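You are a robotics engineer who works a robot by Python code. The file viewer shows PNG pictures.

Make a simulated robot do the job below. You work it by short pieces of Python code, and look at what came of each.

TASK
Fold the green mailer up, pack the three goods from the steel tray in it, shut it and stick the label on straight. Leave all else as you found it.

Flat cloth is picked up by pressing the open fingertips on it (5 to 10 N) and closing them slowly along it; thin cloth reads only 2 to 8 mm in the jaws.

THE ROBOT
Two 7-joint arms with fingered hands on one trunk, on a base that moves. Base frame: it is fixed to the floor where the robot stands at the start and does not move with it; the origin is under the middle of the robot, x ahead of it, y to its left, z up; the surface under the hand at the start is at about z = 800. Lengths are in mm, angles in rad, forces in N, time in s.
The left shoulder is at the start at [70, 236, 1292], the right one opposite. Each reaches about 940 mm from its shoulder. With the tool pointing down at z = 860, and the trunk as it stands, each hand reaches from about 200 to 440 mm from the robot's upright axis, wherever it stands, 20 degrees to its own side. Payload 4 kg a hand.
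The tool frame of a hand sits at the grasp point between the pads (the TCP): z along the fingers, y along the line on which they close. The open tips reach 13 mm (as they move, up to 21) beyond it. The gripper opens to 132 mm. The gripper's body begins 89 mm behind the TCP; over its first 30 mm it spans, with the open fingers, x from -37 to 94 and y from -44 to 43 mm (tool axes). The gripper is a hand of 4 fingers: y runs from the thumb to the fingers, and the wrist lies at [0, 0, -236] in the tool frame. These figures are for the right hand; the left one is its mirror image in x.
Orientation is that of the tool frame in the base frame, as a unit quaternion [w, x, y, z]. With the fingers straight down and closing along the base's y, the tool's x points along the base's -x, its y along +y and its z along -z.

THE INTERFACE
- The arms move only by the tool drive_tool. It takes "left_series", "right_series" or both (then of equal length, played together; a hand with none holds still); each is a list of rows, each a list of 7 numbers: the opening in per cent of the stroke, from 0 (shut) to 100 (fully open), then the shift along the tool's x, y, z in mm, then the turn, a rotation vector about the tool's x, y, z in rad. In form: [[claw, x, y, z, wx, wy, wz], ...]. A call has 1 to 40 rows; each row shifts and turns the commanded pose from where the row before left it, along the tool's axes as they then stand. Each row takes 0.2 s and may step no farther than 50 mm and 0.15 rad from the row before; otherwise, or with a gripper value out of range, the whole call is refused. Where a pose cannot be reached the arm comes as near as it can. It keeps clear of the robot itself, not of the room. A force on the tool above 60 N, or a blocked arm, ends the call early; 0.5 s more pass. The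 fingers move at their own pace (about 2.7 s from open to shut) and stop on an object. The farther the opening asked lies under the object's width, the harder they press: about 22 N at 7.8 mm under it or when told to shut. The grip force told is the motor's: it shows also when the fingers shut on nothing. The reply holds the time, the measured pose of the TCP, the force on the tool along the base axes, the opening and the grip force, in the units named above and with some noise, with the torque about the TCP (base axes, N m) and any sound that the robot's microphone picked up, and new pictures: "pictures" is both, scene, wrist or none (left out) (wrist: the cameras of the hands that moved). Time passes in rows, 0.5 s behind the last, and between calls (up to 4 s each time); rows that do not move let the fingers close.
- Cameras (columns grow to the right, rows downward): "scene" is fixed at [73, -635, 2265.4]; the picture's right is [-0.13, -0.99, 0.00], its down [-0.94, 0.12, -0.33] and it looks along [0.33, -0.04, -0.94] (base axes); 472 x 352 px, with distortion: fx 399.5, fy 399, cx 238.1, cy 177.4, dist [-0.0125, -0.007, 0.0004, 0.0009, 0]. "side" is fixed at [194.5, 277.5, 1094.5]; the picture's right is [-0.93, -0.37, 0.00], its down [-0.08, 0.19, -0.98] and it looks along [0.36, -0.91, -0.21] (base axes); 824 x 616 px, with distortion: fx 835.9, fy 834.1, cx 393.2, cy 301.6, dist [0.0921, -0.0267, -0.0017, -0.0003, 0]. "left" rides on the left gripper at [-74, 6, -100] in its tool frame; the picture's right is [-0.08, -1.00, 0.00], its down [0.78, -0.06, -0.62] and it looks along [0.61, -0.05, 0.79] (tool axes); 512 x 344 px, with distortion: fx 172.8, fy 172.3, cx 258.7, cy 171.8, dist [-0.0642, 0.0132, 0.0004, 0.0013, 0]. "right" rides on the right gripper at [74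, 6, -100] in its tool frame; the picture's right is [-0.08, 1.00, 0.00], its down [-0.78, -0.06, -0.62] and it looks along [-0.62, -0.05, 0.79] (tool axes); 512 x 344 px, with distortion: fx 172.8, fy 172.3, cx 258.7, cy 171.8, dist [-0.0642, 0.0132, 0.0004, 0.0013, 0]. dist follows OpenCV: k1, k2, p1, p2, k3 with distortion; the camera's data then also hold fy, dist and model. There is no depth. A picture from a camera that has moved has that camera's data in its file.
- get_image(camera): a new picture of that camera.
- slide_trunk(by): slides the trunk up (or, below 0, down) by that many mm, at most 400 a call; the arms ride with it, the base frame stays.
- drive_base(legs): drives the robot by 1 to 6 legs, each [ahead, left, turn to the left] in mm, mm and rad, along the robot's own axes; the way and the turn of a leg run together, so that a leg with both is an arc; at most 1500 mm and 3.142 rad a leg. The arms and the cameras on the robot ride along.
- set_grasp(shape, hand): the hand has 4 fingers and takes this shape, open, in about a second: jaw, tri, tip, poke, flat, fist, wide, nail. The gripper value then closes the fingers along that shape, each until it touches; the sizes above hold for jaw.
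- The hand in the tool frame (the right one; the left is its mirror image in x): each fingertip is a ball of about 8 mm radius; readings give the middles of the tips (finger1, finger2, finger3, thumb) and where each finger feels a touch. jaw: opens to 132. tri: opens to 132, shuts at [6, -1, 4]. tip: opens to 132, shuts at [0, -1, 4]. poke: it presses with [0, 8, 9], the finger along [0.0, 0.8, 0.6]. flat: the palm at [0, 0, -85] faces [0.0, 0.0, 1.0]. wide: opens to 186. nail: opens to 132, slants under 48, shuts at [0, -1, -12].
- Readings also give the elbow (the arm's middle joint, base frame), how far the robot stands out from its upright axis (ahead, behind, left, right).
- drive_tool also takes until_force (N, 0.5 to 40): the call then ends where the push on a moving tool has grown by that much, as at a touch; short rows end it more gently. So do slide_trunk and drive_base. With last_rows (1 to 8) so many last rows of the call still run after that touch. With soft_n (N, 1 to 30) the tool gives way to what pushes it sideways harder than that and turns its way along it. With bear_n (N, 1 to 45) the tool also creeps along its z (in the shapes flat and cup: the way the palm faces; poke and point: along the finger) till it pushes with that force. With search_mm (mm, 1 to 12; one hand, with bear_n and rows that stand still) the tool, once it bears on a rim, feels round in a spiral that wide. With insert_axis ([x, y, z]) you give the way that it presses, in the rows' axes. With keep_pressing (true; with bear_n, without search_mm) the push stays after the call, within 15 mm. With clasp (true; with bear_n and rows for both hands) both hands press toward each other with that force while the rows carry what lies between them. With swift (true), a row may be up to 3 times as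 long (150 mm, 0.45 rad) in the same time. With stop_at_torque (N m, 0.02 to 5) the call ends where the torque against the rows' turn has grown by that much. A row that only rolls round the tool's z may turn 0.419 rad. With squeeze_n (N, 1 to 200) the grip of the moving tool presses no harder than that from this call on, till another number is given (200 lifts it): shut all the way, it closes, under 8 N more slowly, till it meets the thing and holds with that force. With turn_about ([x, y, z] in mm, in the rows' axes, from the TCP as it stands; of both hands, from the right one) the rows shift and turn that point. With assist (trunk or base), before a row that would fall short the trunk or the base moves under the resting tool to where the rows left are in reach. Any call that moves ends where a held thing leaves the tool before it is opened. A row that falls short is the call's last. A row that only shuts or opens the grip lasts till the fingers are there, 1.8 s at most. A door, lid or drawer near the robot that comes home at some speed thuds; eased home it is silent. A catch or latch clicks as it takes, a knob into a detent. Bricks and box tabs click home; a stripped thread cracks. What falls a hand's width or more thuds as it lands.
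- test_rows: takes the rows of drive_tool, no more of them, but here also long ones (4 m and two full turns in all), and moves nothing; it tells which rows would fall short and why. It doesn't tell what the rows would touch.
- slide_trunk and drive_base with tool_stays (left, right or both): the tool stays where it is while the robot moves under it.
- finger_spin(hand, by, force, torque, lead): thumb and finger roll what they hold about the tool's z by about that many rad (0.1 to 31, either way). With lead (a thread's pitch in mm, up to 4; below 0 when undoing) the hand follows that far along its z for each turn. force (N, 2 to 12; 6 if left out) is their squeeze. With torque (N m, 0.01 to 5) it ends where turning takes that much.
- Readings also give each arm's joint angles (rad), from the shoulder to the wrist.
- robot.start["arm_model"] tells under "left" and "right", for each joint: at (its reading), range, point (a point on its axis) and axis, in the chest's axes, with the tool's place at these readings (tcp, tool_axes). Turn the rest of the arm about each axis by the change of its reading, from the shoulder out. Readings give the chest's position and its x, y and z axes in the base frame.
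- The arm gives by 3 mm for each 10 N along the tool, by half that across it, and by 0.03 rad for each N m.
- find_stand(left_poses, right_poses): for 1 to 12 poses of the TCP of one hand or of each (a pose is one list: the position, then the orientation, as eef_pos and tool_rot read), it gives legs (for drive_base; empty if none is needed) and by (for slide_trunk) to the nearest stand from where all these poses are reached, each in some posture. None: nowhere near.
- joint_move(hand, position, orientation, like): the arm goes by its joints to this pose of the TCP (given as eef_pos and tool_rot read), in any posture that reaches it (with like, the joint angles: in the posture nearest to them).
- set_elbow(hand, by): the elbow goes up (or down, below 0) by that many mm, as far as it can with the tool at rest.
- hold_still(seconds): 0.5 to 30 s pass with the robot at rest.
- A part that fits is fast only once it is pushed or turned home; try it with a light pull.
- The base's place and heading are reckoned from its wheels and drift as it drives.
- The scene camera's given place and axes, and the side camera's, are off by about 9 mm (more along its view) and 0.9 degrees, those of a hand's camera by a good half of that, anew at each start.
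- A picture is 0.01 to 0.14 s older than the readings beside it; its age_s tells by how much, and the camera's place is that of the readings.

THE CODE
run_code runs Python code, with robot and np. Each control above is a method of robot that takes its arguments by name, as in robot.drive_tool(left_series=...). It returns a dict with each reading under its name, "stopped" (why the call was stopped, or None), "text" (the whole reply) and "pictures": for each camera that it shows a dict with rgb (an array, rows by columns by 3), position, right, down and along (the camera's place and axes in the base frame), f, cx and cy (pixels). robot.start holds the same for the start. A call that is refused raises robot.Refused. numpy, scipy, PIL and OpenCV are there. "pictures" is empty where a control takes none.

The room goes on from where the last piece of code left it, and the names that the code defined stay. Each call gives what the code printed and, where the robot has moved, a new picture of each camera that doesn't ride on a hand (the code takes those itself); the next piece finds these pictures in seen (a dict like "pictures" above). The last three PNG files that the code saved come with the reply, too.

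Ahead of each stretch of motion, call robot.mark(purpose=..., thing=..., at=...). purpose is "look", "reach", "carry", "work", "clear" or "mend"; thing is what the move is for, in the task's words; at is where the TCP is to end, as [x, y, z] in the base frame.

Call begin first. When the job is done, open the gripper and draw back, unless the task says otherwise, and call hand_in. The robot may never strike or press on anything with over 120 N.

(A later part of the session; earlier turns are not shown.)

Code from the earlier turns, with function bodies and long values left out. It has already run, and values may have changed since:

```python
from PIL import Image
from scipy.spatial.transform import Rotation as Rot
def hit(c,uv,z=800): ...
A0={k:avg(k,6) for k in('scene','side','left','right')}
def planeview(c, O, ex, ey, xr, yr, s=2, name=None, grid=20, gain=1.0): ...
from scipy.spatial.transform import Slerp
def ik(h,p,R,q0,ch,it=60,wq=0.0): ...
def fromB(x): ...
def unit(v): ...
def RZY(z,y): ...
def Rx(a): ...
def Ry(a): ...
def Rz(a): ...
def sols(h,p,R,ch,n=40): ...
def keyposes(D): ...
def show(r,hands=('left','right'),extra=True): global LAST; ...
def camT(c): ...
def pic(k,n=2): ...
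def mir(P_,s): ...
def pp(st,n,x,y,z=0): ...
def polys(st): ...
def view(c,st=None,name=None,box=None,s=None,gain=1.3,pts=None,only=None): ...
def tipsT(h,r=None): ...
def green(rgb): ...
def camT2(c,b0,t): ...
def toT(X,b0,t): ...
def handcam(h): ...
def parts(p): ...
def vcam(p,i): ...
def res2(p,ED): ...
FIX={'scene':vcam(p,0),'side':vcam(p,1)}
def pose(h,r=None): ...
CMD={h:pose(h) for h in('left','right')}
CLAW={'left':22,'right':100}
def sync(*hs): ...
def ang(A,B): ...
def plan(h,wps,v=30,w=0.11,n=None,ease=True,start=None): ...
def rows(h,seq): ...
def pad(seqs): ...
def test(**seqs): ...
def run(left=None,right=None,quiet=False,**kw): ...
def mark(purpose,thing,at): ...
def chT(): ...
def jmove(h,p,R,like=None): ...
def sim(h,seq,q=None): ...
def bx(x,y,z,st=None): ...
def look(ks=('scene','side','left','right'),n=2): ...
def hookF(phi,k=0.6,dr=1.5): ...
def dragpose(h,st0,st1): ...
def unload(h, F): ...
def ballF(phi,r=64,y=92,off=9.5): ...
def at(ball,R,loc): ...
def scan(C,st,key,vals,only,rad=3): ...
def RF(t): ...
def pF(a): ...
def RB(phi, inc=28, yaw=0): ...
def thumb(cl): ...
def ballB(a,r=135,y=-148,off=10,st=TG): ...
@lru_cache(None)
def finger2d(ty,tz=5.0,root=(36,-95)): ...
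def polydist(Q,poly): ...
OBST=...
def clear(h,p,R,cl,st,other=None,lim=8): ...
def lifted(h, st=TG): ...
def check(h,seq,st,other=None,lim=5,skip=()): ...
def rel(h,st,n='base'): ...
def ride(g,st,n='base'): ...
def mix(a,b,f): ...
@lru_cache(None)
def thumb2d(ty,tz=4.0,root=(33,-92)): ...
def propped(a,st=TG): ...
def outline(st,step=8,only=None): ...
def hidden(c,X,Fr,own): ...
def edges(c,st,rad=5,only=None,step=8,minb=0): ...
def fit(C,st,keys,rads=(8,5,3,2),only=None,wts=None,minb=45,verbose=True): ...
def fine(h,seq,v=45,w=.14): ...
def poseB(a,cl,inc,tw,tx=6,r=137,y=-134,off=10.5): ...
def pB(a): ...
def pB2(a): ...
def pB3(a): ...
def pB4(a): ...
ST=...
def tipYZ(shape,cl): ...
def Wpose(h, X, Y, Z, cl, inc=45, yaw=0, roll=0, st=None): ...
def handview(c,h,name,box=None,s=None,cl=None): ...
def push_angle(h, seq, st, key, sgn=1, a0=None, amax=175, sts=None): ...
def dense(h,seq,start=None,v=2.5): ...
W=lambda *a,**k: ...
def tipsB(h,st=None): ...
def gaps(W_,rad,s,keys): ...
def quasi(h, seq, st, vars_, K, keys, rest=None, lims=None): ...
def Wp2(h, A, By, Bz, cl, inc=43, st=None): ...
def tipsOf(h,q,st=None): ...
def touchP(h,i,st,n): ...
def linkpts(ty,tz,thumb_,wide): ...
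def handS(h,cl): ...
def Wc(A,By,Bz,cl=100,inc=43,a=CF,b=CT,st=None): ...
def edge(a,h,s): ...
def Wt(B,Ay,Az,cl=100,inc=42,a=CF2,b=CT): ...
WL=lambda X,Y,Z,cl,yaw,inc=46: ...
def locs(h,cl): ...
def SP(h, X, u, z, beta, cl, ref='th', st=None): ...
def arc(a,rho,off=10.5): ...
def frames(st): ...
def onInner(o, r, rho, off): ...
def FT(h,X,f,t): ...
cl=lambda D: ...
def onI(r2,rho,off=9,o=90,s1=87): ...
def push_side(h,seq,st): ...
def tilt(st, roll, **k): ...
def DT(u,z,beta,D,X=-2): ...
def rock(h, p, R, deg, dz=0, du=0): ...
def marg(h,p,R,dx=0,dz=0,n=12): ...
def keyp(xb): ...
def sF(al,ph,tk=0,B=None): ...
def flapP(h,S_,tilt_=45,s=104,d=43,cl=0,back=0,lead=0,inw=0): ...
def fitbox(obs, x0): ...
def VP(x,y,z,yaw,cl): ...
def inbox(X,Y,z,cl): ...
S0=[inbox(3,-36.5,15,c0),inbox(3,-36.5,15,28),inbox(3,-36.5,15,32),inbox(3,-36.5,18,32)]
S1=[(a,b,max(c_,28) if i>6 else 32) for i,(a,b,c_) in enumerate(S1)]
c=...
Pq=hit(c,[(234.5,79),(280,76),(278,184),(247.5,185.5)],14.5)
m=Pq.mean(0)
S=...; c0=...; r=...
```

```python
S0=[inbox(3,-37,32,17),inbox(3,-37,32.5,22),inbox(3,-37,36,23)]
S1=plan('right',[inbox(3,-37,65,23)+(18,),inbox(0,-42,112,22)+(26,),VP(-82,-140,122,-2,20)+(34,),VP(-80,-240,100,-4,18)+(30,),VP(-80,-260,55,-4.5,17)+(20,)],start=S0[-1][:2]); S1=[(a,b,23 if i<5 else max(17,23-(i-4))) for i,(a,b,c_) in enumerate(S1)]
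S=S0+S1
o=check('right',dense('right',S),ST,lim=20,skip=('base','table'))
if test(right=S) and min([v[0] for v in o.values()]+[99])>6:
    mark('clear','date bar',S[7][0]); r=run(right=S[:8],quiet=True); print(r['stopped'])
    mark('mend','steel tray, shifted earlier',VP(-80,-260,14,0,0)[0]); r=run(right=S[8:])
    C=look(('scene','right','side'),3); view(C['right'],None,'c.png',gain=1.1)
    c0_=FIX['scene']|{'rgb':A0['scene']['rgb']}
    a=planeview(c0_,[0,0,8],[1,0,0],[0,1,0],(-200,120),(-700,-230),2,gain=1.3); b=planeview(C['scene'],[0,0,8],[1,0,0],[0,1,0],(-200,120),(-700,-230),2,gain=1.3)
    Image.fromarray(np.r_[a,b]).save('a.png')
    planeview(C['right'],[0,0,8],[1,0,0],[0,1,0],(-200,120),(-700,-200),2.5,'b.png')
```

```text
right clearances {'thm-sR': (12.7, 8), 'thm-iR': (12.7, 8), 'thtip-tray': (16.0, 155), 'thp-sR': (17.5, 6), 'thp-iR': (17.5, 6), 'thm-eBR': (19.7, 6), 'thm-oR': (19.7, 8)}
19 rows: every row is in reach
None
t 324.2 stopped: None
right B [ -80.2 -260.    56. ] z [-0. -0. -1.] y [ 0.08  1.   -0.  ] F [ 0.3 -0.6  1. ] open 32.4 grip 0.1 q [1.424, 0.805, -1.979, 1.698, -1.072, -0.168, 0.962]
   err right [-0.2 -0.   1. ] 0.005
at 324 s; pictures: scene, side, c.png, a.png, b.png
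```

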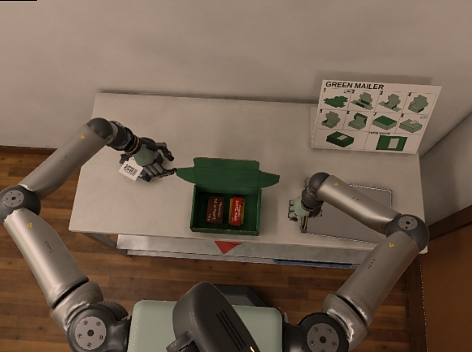

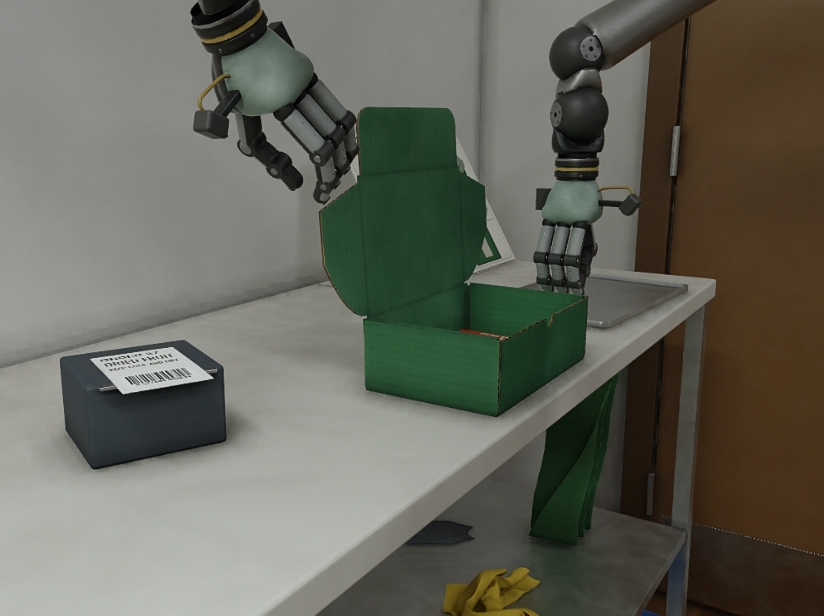

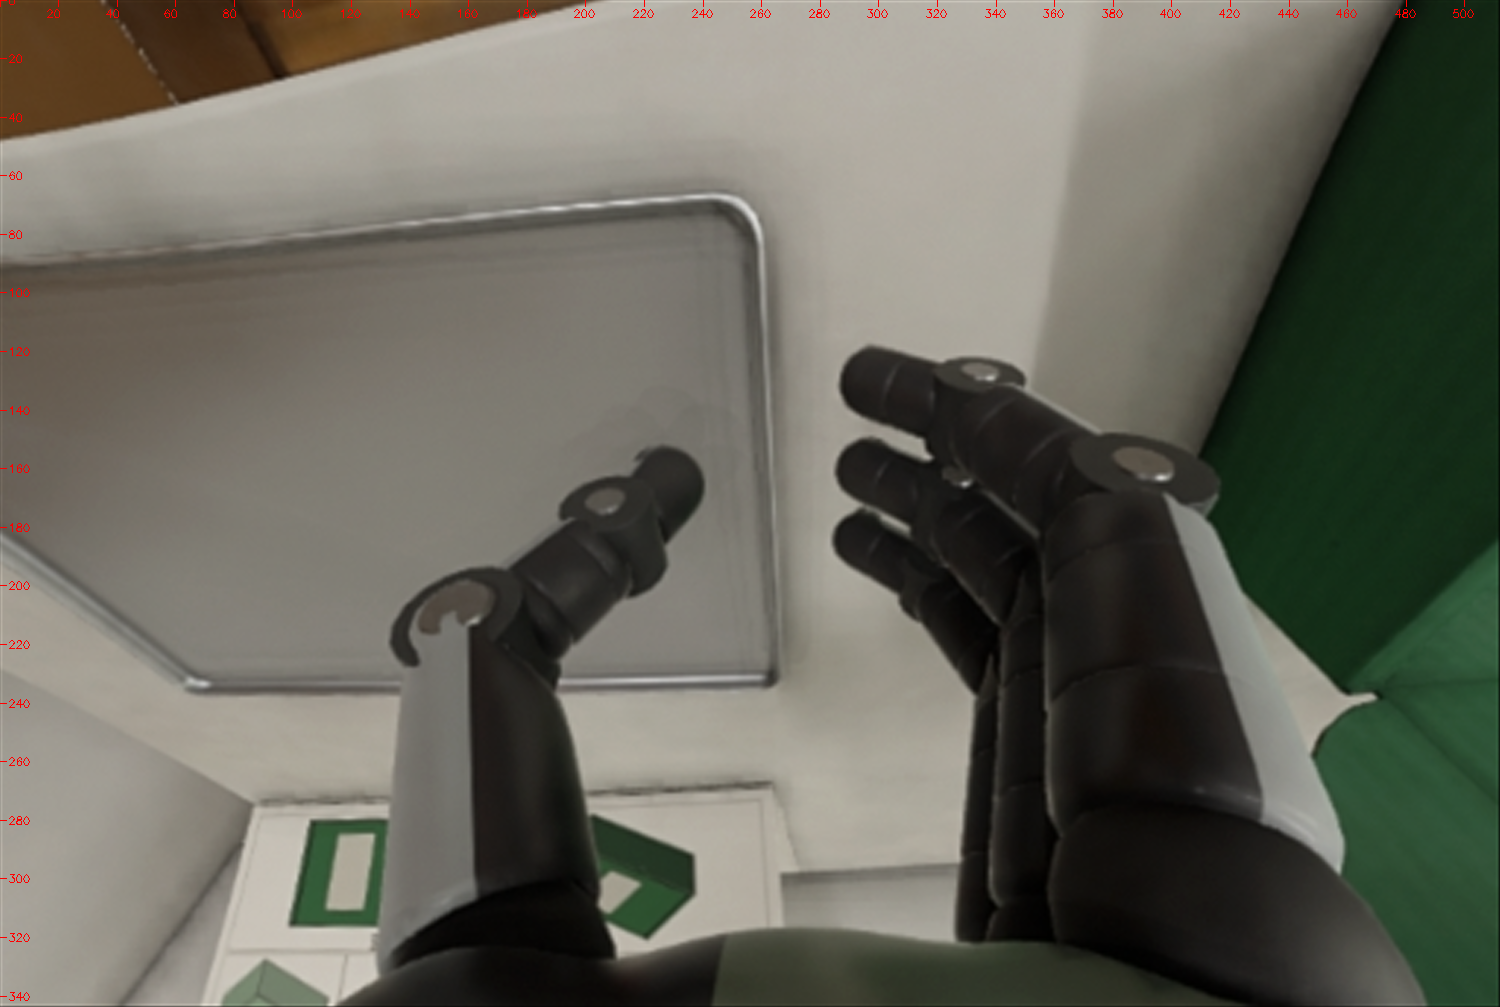

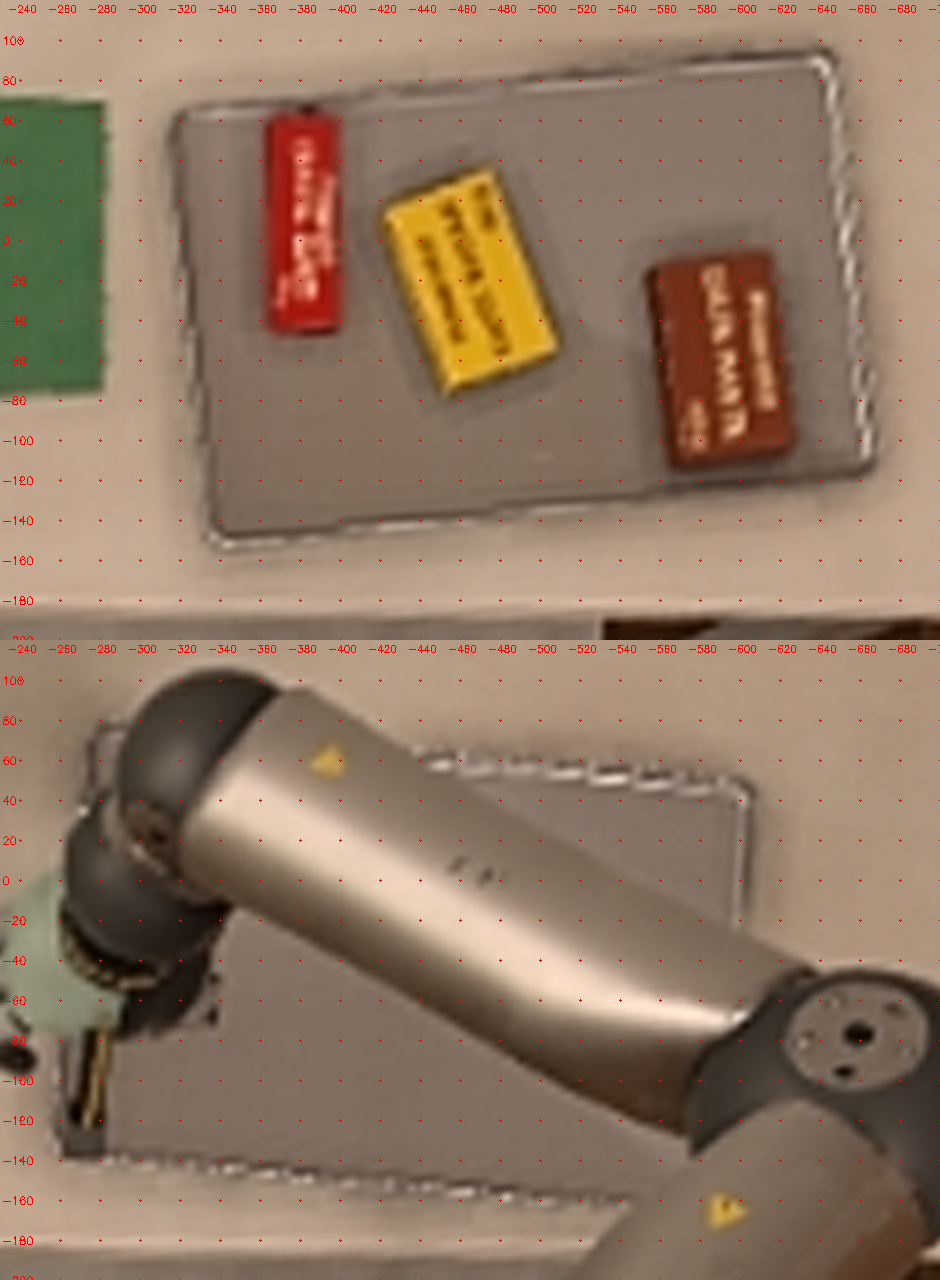

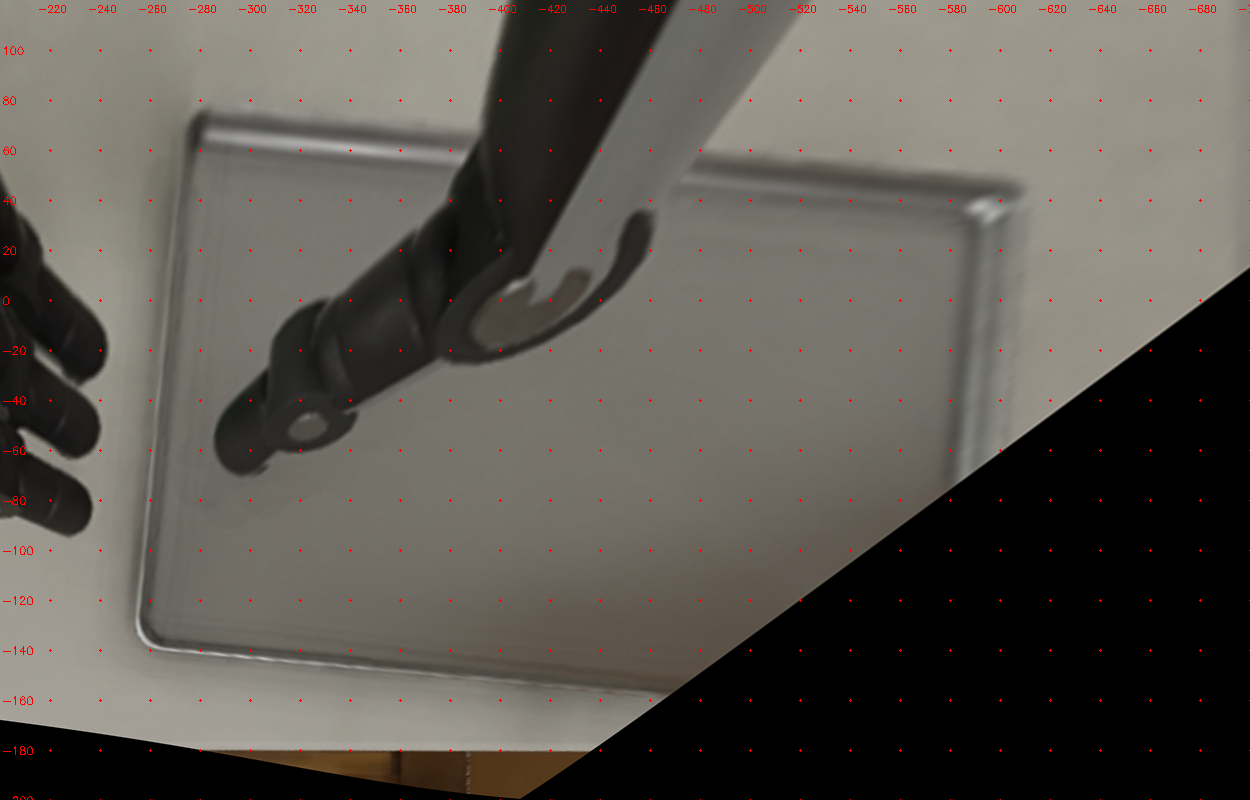

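```python
S=plan('right',[VP(-80,-260.5,14.5,-5.3,12)+(11,)])
S+=[VP(-80,-260.5,14.5,-5.3,c_) for c_ in(6,0,0,0,0)]
mark('mend','steel tray, shifted earlier',S[-1][0]); r=run(right=S,squeeze_n=14); print(tipsT('right').round(1))
view(pic('right'),None,'c.png',gain=1.1)
```

```text
t 327.8 stopped: None
right B [ -81.1 -260.3   18. ] z [ 0. -0. -1.] y [ 0.09  1.   -0.  ] F [0.  0.8 2.1] open 0.1 grip 4.9 q [1.368, 0.768, -2.018, 1.625, -0.986, -0.178, 0.941]
  > right_touch: [-, -, [-22.9, 0.4, 9.5], [-0.3, -0.8, 8.1]]
   err right [-1.1  0.2  3.5] 0.003
[[-102.8 -253.4   14.2]
 [ -80.8 -253.7   12. ]
 [ -58.  -259.4   14.2]
 [ -81.1 -263.    17. ]]
at 328 s; pictures: scene, side, c.png
```

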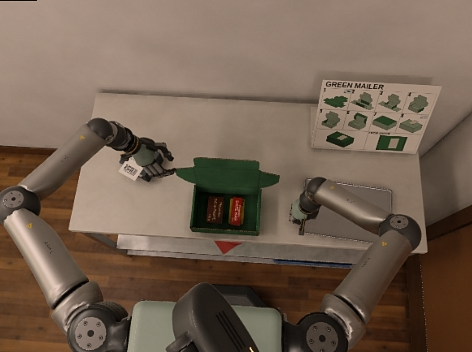

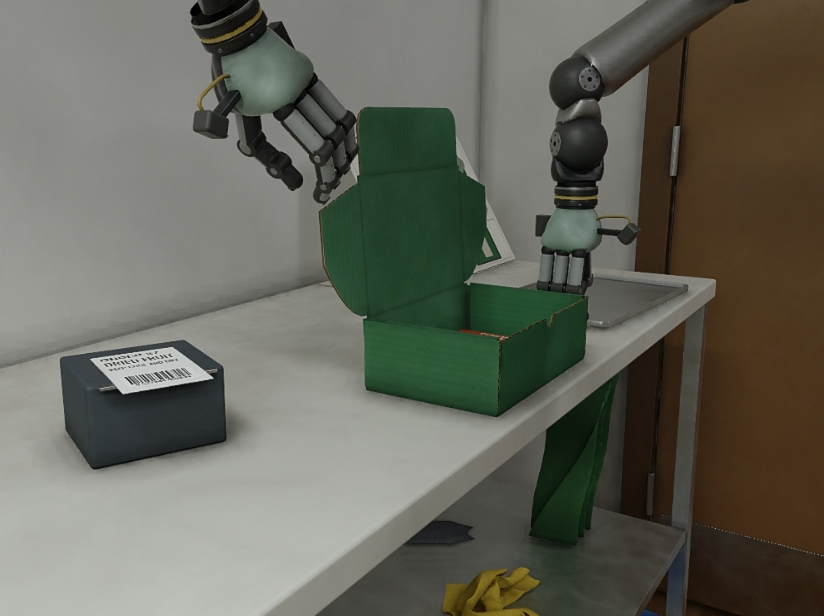

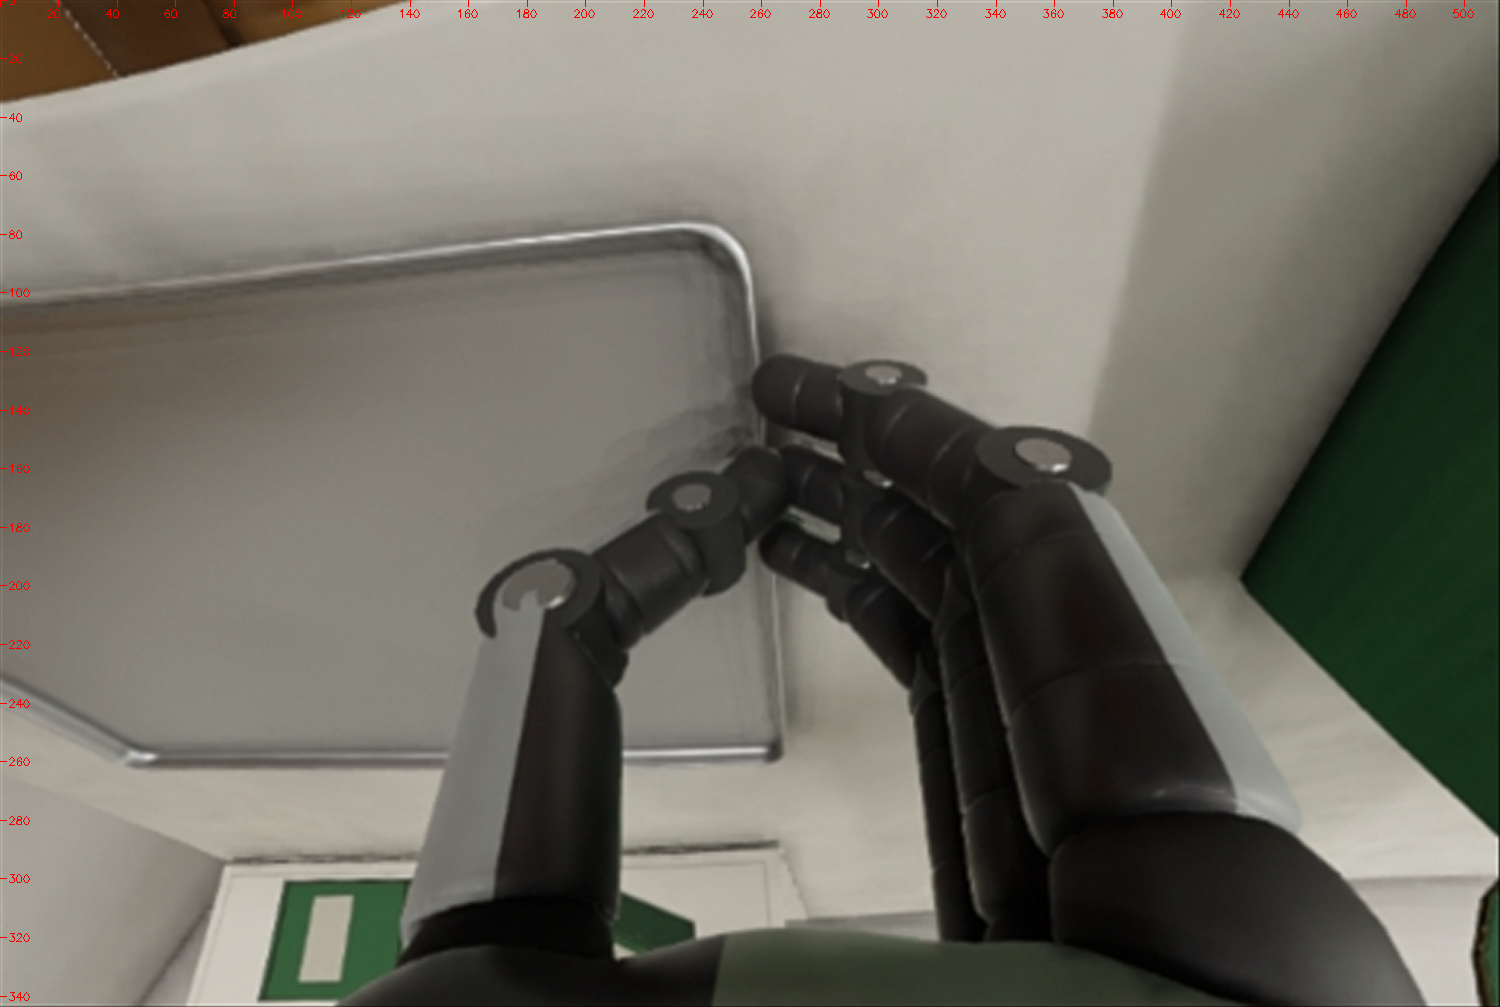

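```python
S=[VP(-80,-260.5,15,-5.3,6),VP(-80,-260.5,14,-5.3,9),VP(-80,-260.5,11,-5.3,9),VP(-80,-260.5,9.5,-5.3,8),VP(-80,-260.5,9.5,-5.3,4),VP(-80,-260.5,10,-5.3,0),VP(-80,-260.5,10,-5.3,0),VP(-80,-260.5,10,-5.3,0)]
mark('mend','steel tray, shifted earlier',S[-1][0]); r=run(right=S,squeeze_n=10); print(tipsT('right').round(1))
view(pic('right'),None,'c.png',gain=1.1)
```

```text
t 332.4 stopped: None
right B [ -79.6 -260.6   13.1] z [ 0. -0. -1.] y [ 0.09  1.   -0.  ] F [ 0.7 -1.2  3.9] open 5.5 grip 10.5 q [1.358, 0.763, -2.016, 1.611, -0.983, -0.182, 0.934]
  > right_touch: [[22.4, 1.0, 4.9], [-0.1, 0.8, 5.1], [-22.1, 0.7, 5.9], [-0.2, -4.5, 6.8]]
   err right [ 0.4 -0.1  3.1] 0.003
[[-102.3 -250.9    8.9]
 [ -78.5 -252.3    7.6]
 [ -55.9 -254.7    9.3]
 [ -79.9 -268.9   12.5]]
at 332 s; pictures: scene, side, c.png
```

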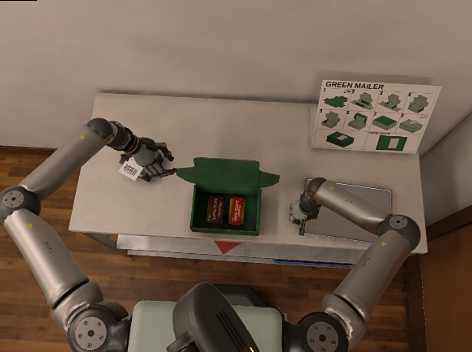

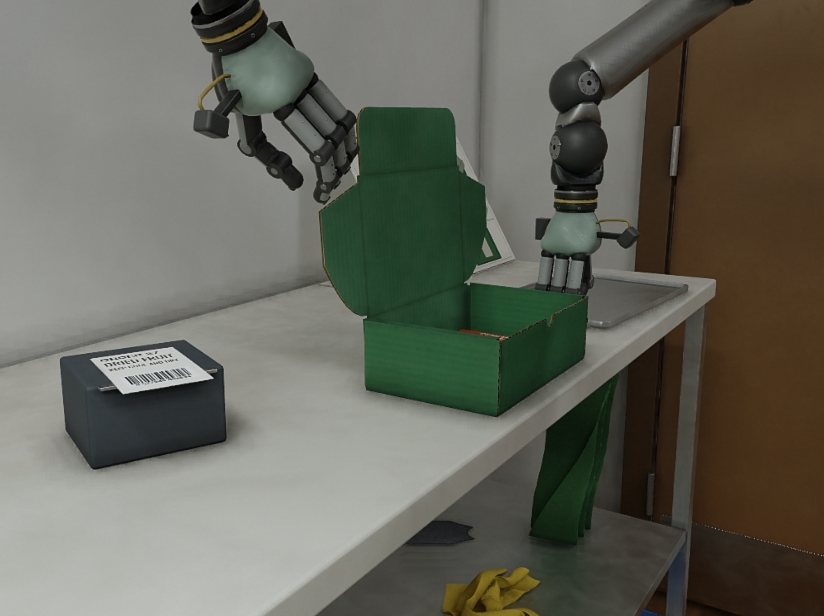

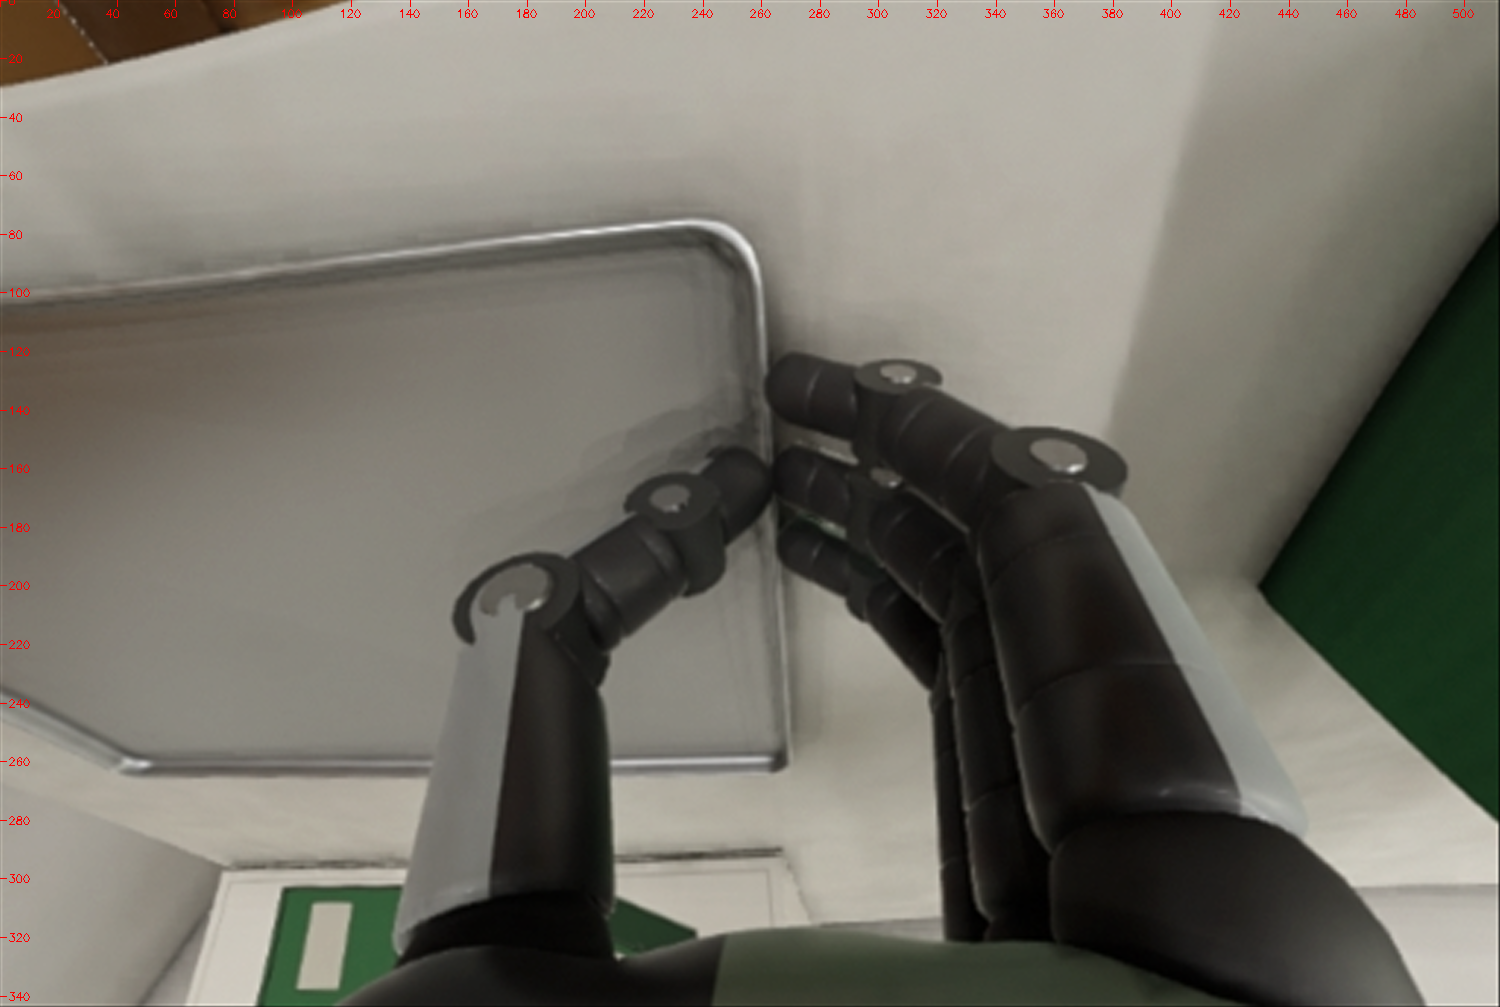

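```python
S=plan('right',[VP(-85,-296,10.5,0.3,0)+(8,),VP(-94.7,-331,10.5,6,0)+(8,)])
mark('mend','steel tray, shifted earlier',S[-1][0]); r=run(right=S)
C=look(('scene','right'),3)
a=planeview(c0_,[0,0,8],[1,0,0],[0,1,0],(-200,120),(-700,-230),2,gain=1.3); b=planeview(C['right'],[0,0,8],[1,0,0],[0,1,0],(-200,120),(-700,-230),2,gain=1.1); d=planeview(C['scene'],[0,0,8],[1,0,0],[0,1,0],(-200,120),(-700,-230),2,gain=1.3)
Image.fromarray(np.r_[a,d]).save('a.png'); Image.fromarray(b).save('b.png')
```

```text
t 335.1 stopped: None
right B [ -95.4 -331.    12.6] z [-0.    0.01 -1.  ] y [-0.1   0.99  0.01] F [1.3 2.9 3.9] open 3.8 grip 10.4 q [1.382, 0.915, -2.066, 1.621, -0.927, -0.141, 0.597]
  > right_touch: [[23.1, 2.8, 5.4], [-0.1, 2.6, 4.9], [-22.5, 1.4, 4.8], [-0.4, -3.5, 6.4]]
   err right [-0.7  0.   2.1] 0.007
at 335 s; pictures: scene, side, a.png, b.png
```

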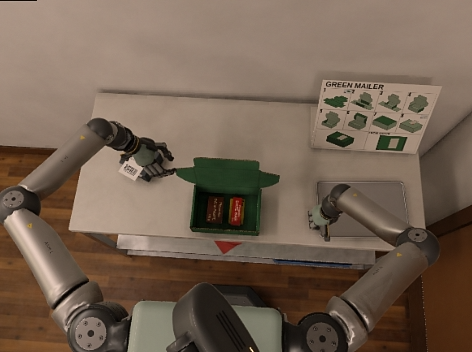

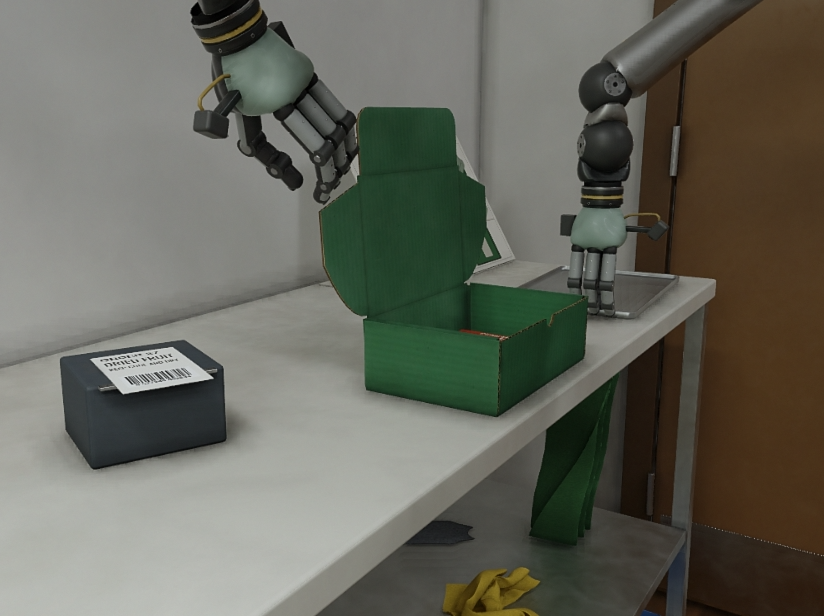

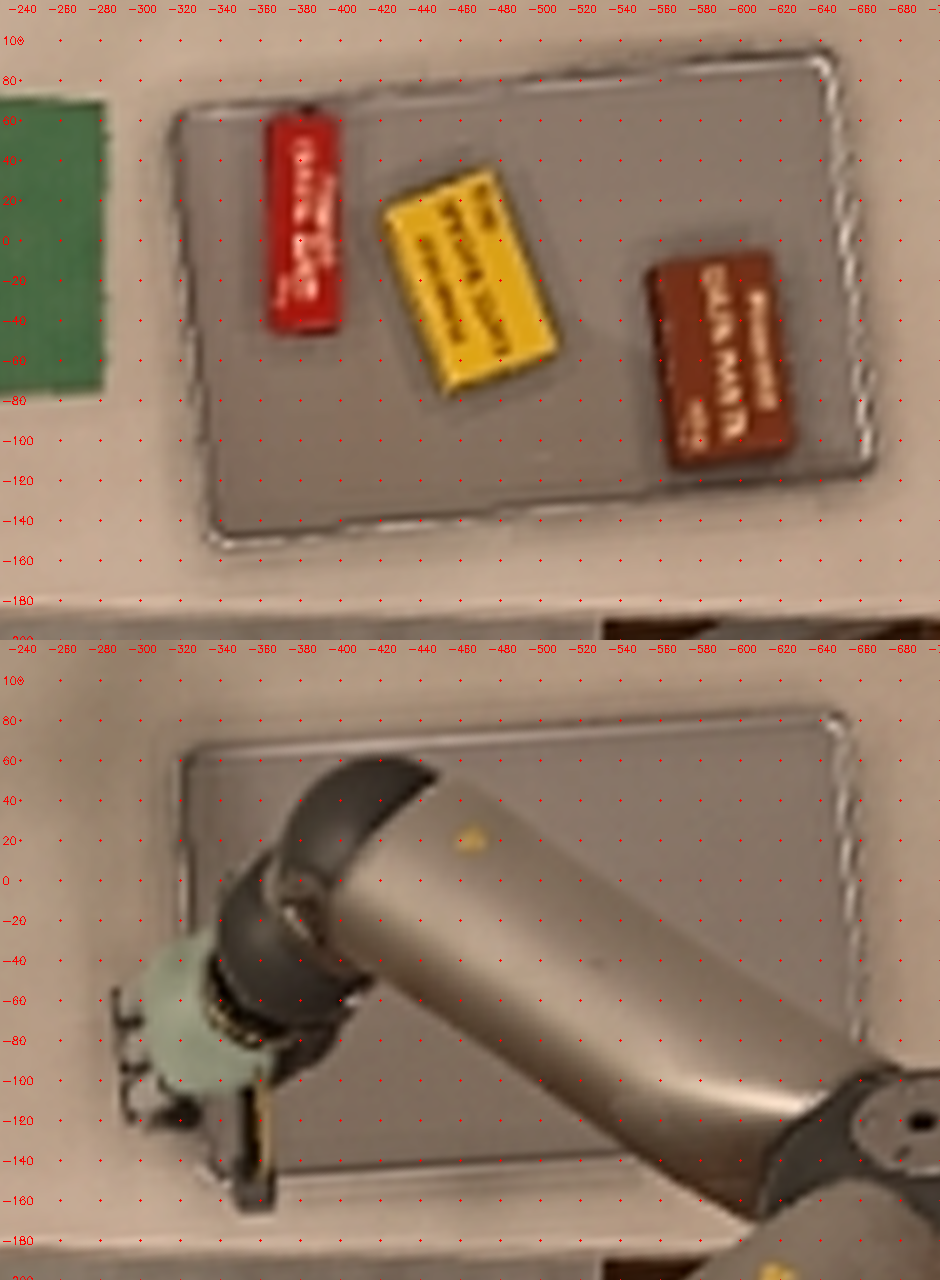

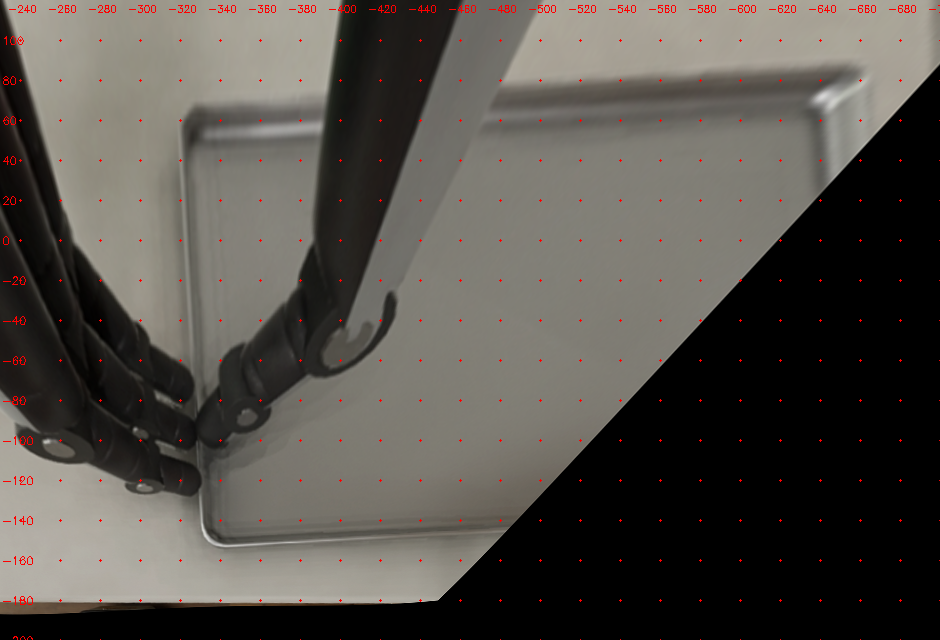

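```python
OBST['tray']=([(67,-320),(86,-655),(-130,-668),(-152,-332)],-2,10)
pr,Rr=CMD['right']; waitR=flapP('right',ST,35,cl=16,back=62)
sl=Slerp([0,1],Rot.from_matrix(np.array([Rr,waitR[1]])))
S0=[(pr+[0,0,1],Rr,5),(pr+[0,0,2],Rr,10),(pr+[0,0,8],Rr,11)]
S1=plan('right',[(pr+[5,5,60],sl(.1).as_matrix(),13,22),(np.array([-40,-270,175.]),sl(.55).as_matrix(),16),(np.array([2,-205,238.]),sl(.9).as_matrix(),16),waitR+(15,)],start=S0[-1][:2],w=.125); S1=[(a,b,max(c_,12)) for a,b,c_ in S1]
S=S0+S1
o=check('right',dense('right',S)[15:],ST,lim=25,skip=('table','tray'))
print(max(np.linalg.norm(r_[4:]) for r_ in rows('right',S)))
if test(right=S) and min([v[0] for v in o.values()]+[99])>8:
    mark('clear','steel tray',S[4][0]); r=run(right=S[:5],quiet=True,squeeze_n=200); print(r['stopped'])
    mark('reach','right dust flap',S[-1][0]); r=run(right=S[5:])
    C=look(n=3); s1=fit(C,ST,['x','y','yaw','F','B','lid','dL','dR','tuck'])
    view(C['side'],s1,'a.png',box=(280,60,700,440),gain=1.3); view(C['right'],s1,'c.png',gain=1.4); view(C['left'],s1,'b.png',gain=1.4)
```

```text
right clearances {}
0.12627020275840112
21 rows: every row is in reach
None
t 341.6 stopped: None
right B [  13.4 -171.8  236.2] z [-0.05  0.57 -0.82] y [-1.    0.01  0.07] F [-0.1 -1.  -0.7] open 28.4 grip 0.1 q [1.707, 0.843, -1.969, 1.522, -0.873, 0.592, -0.709]
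   err right [ 0.7 -0.3  2.1] 0.004
{'x': -78.8, 'y': 20.1, 'yaw': -0.4, 'F': 87.8, 'B': 85.4, 'lid': 0.6, 'dL': -0.3, 'dR': 2.1, 'tuck': 0.7} {'scene': 349, 'side': 480, 'left': 342, 'right': 269} med 0.41
at 342 s; pictures: scene, side, a.png, c.png, b.png
```

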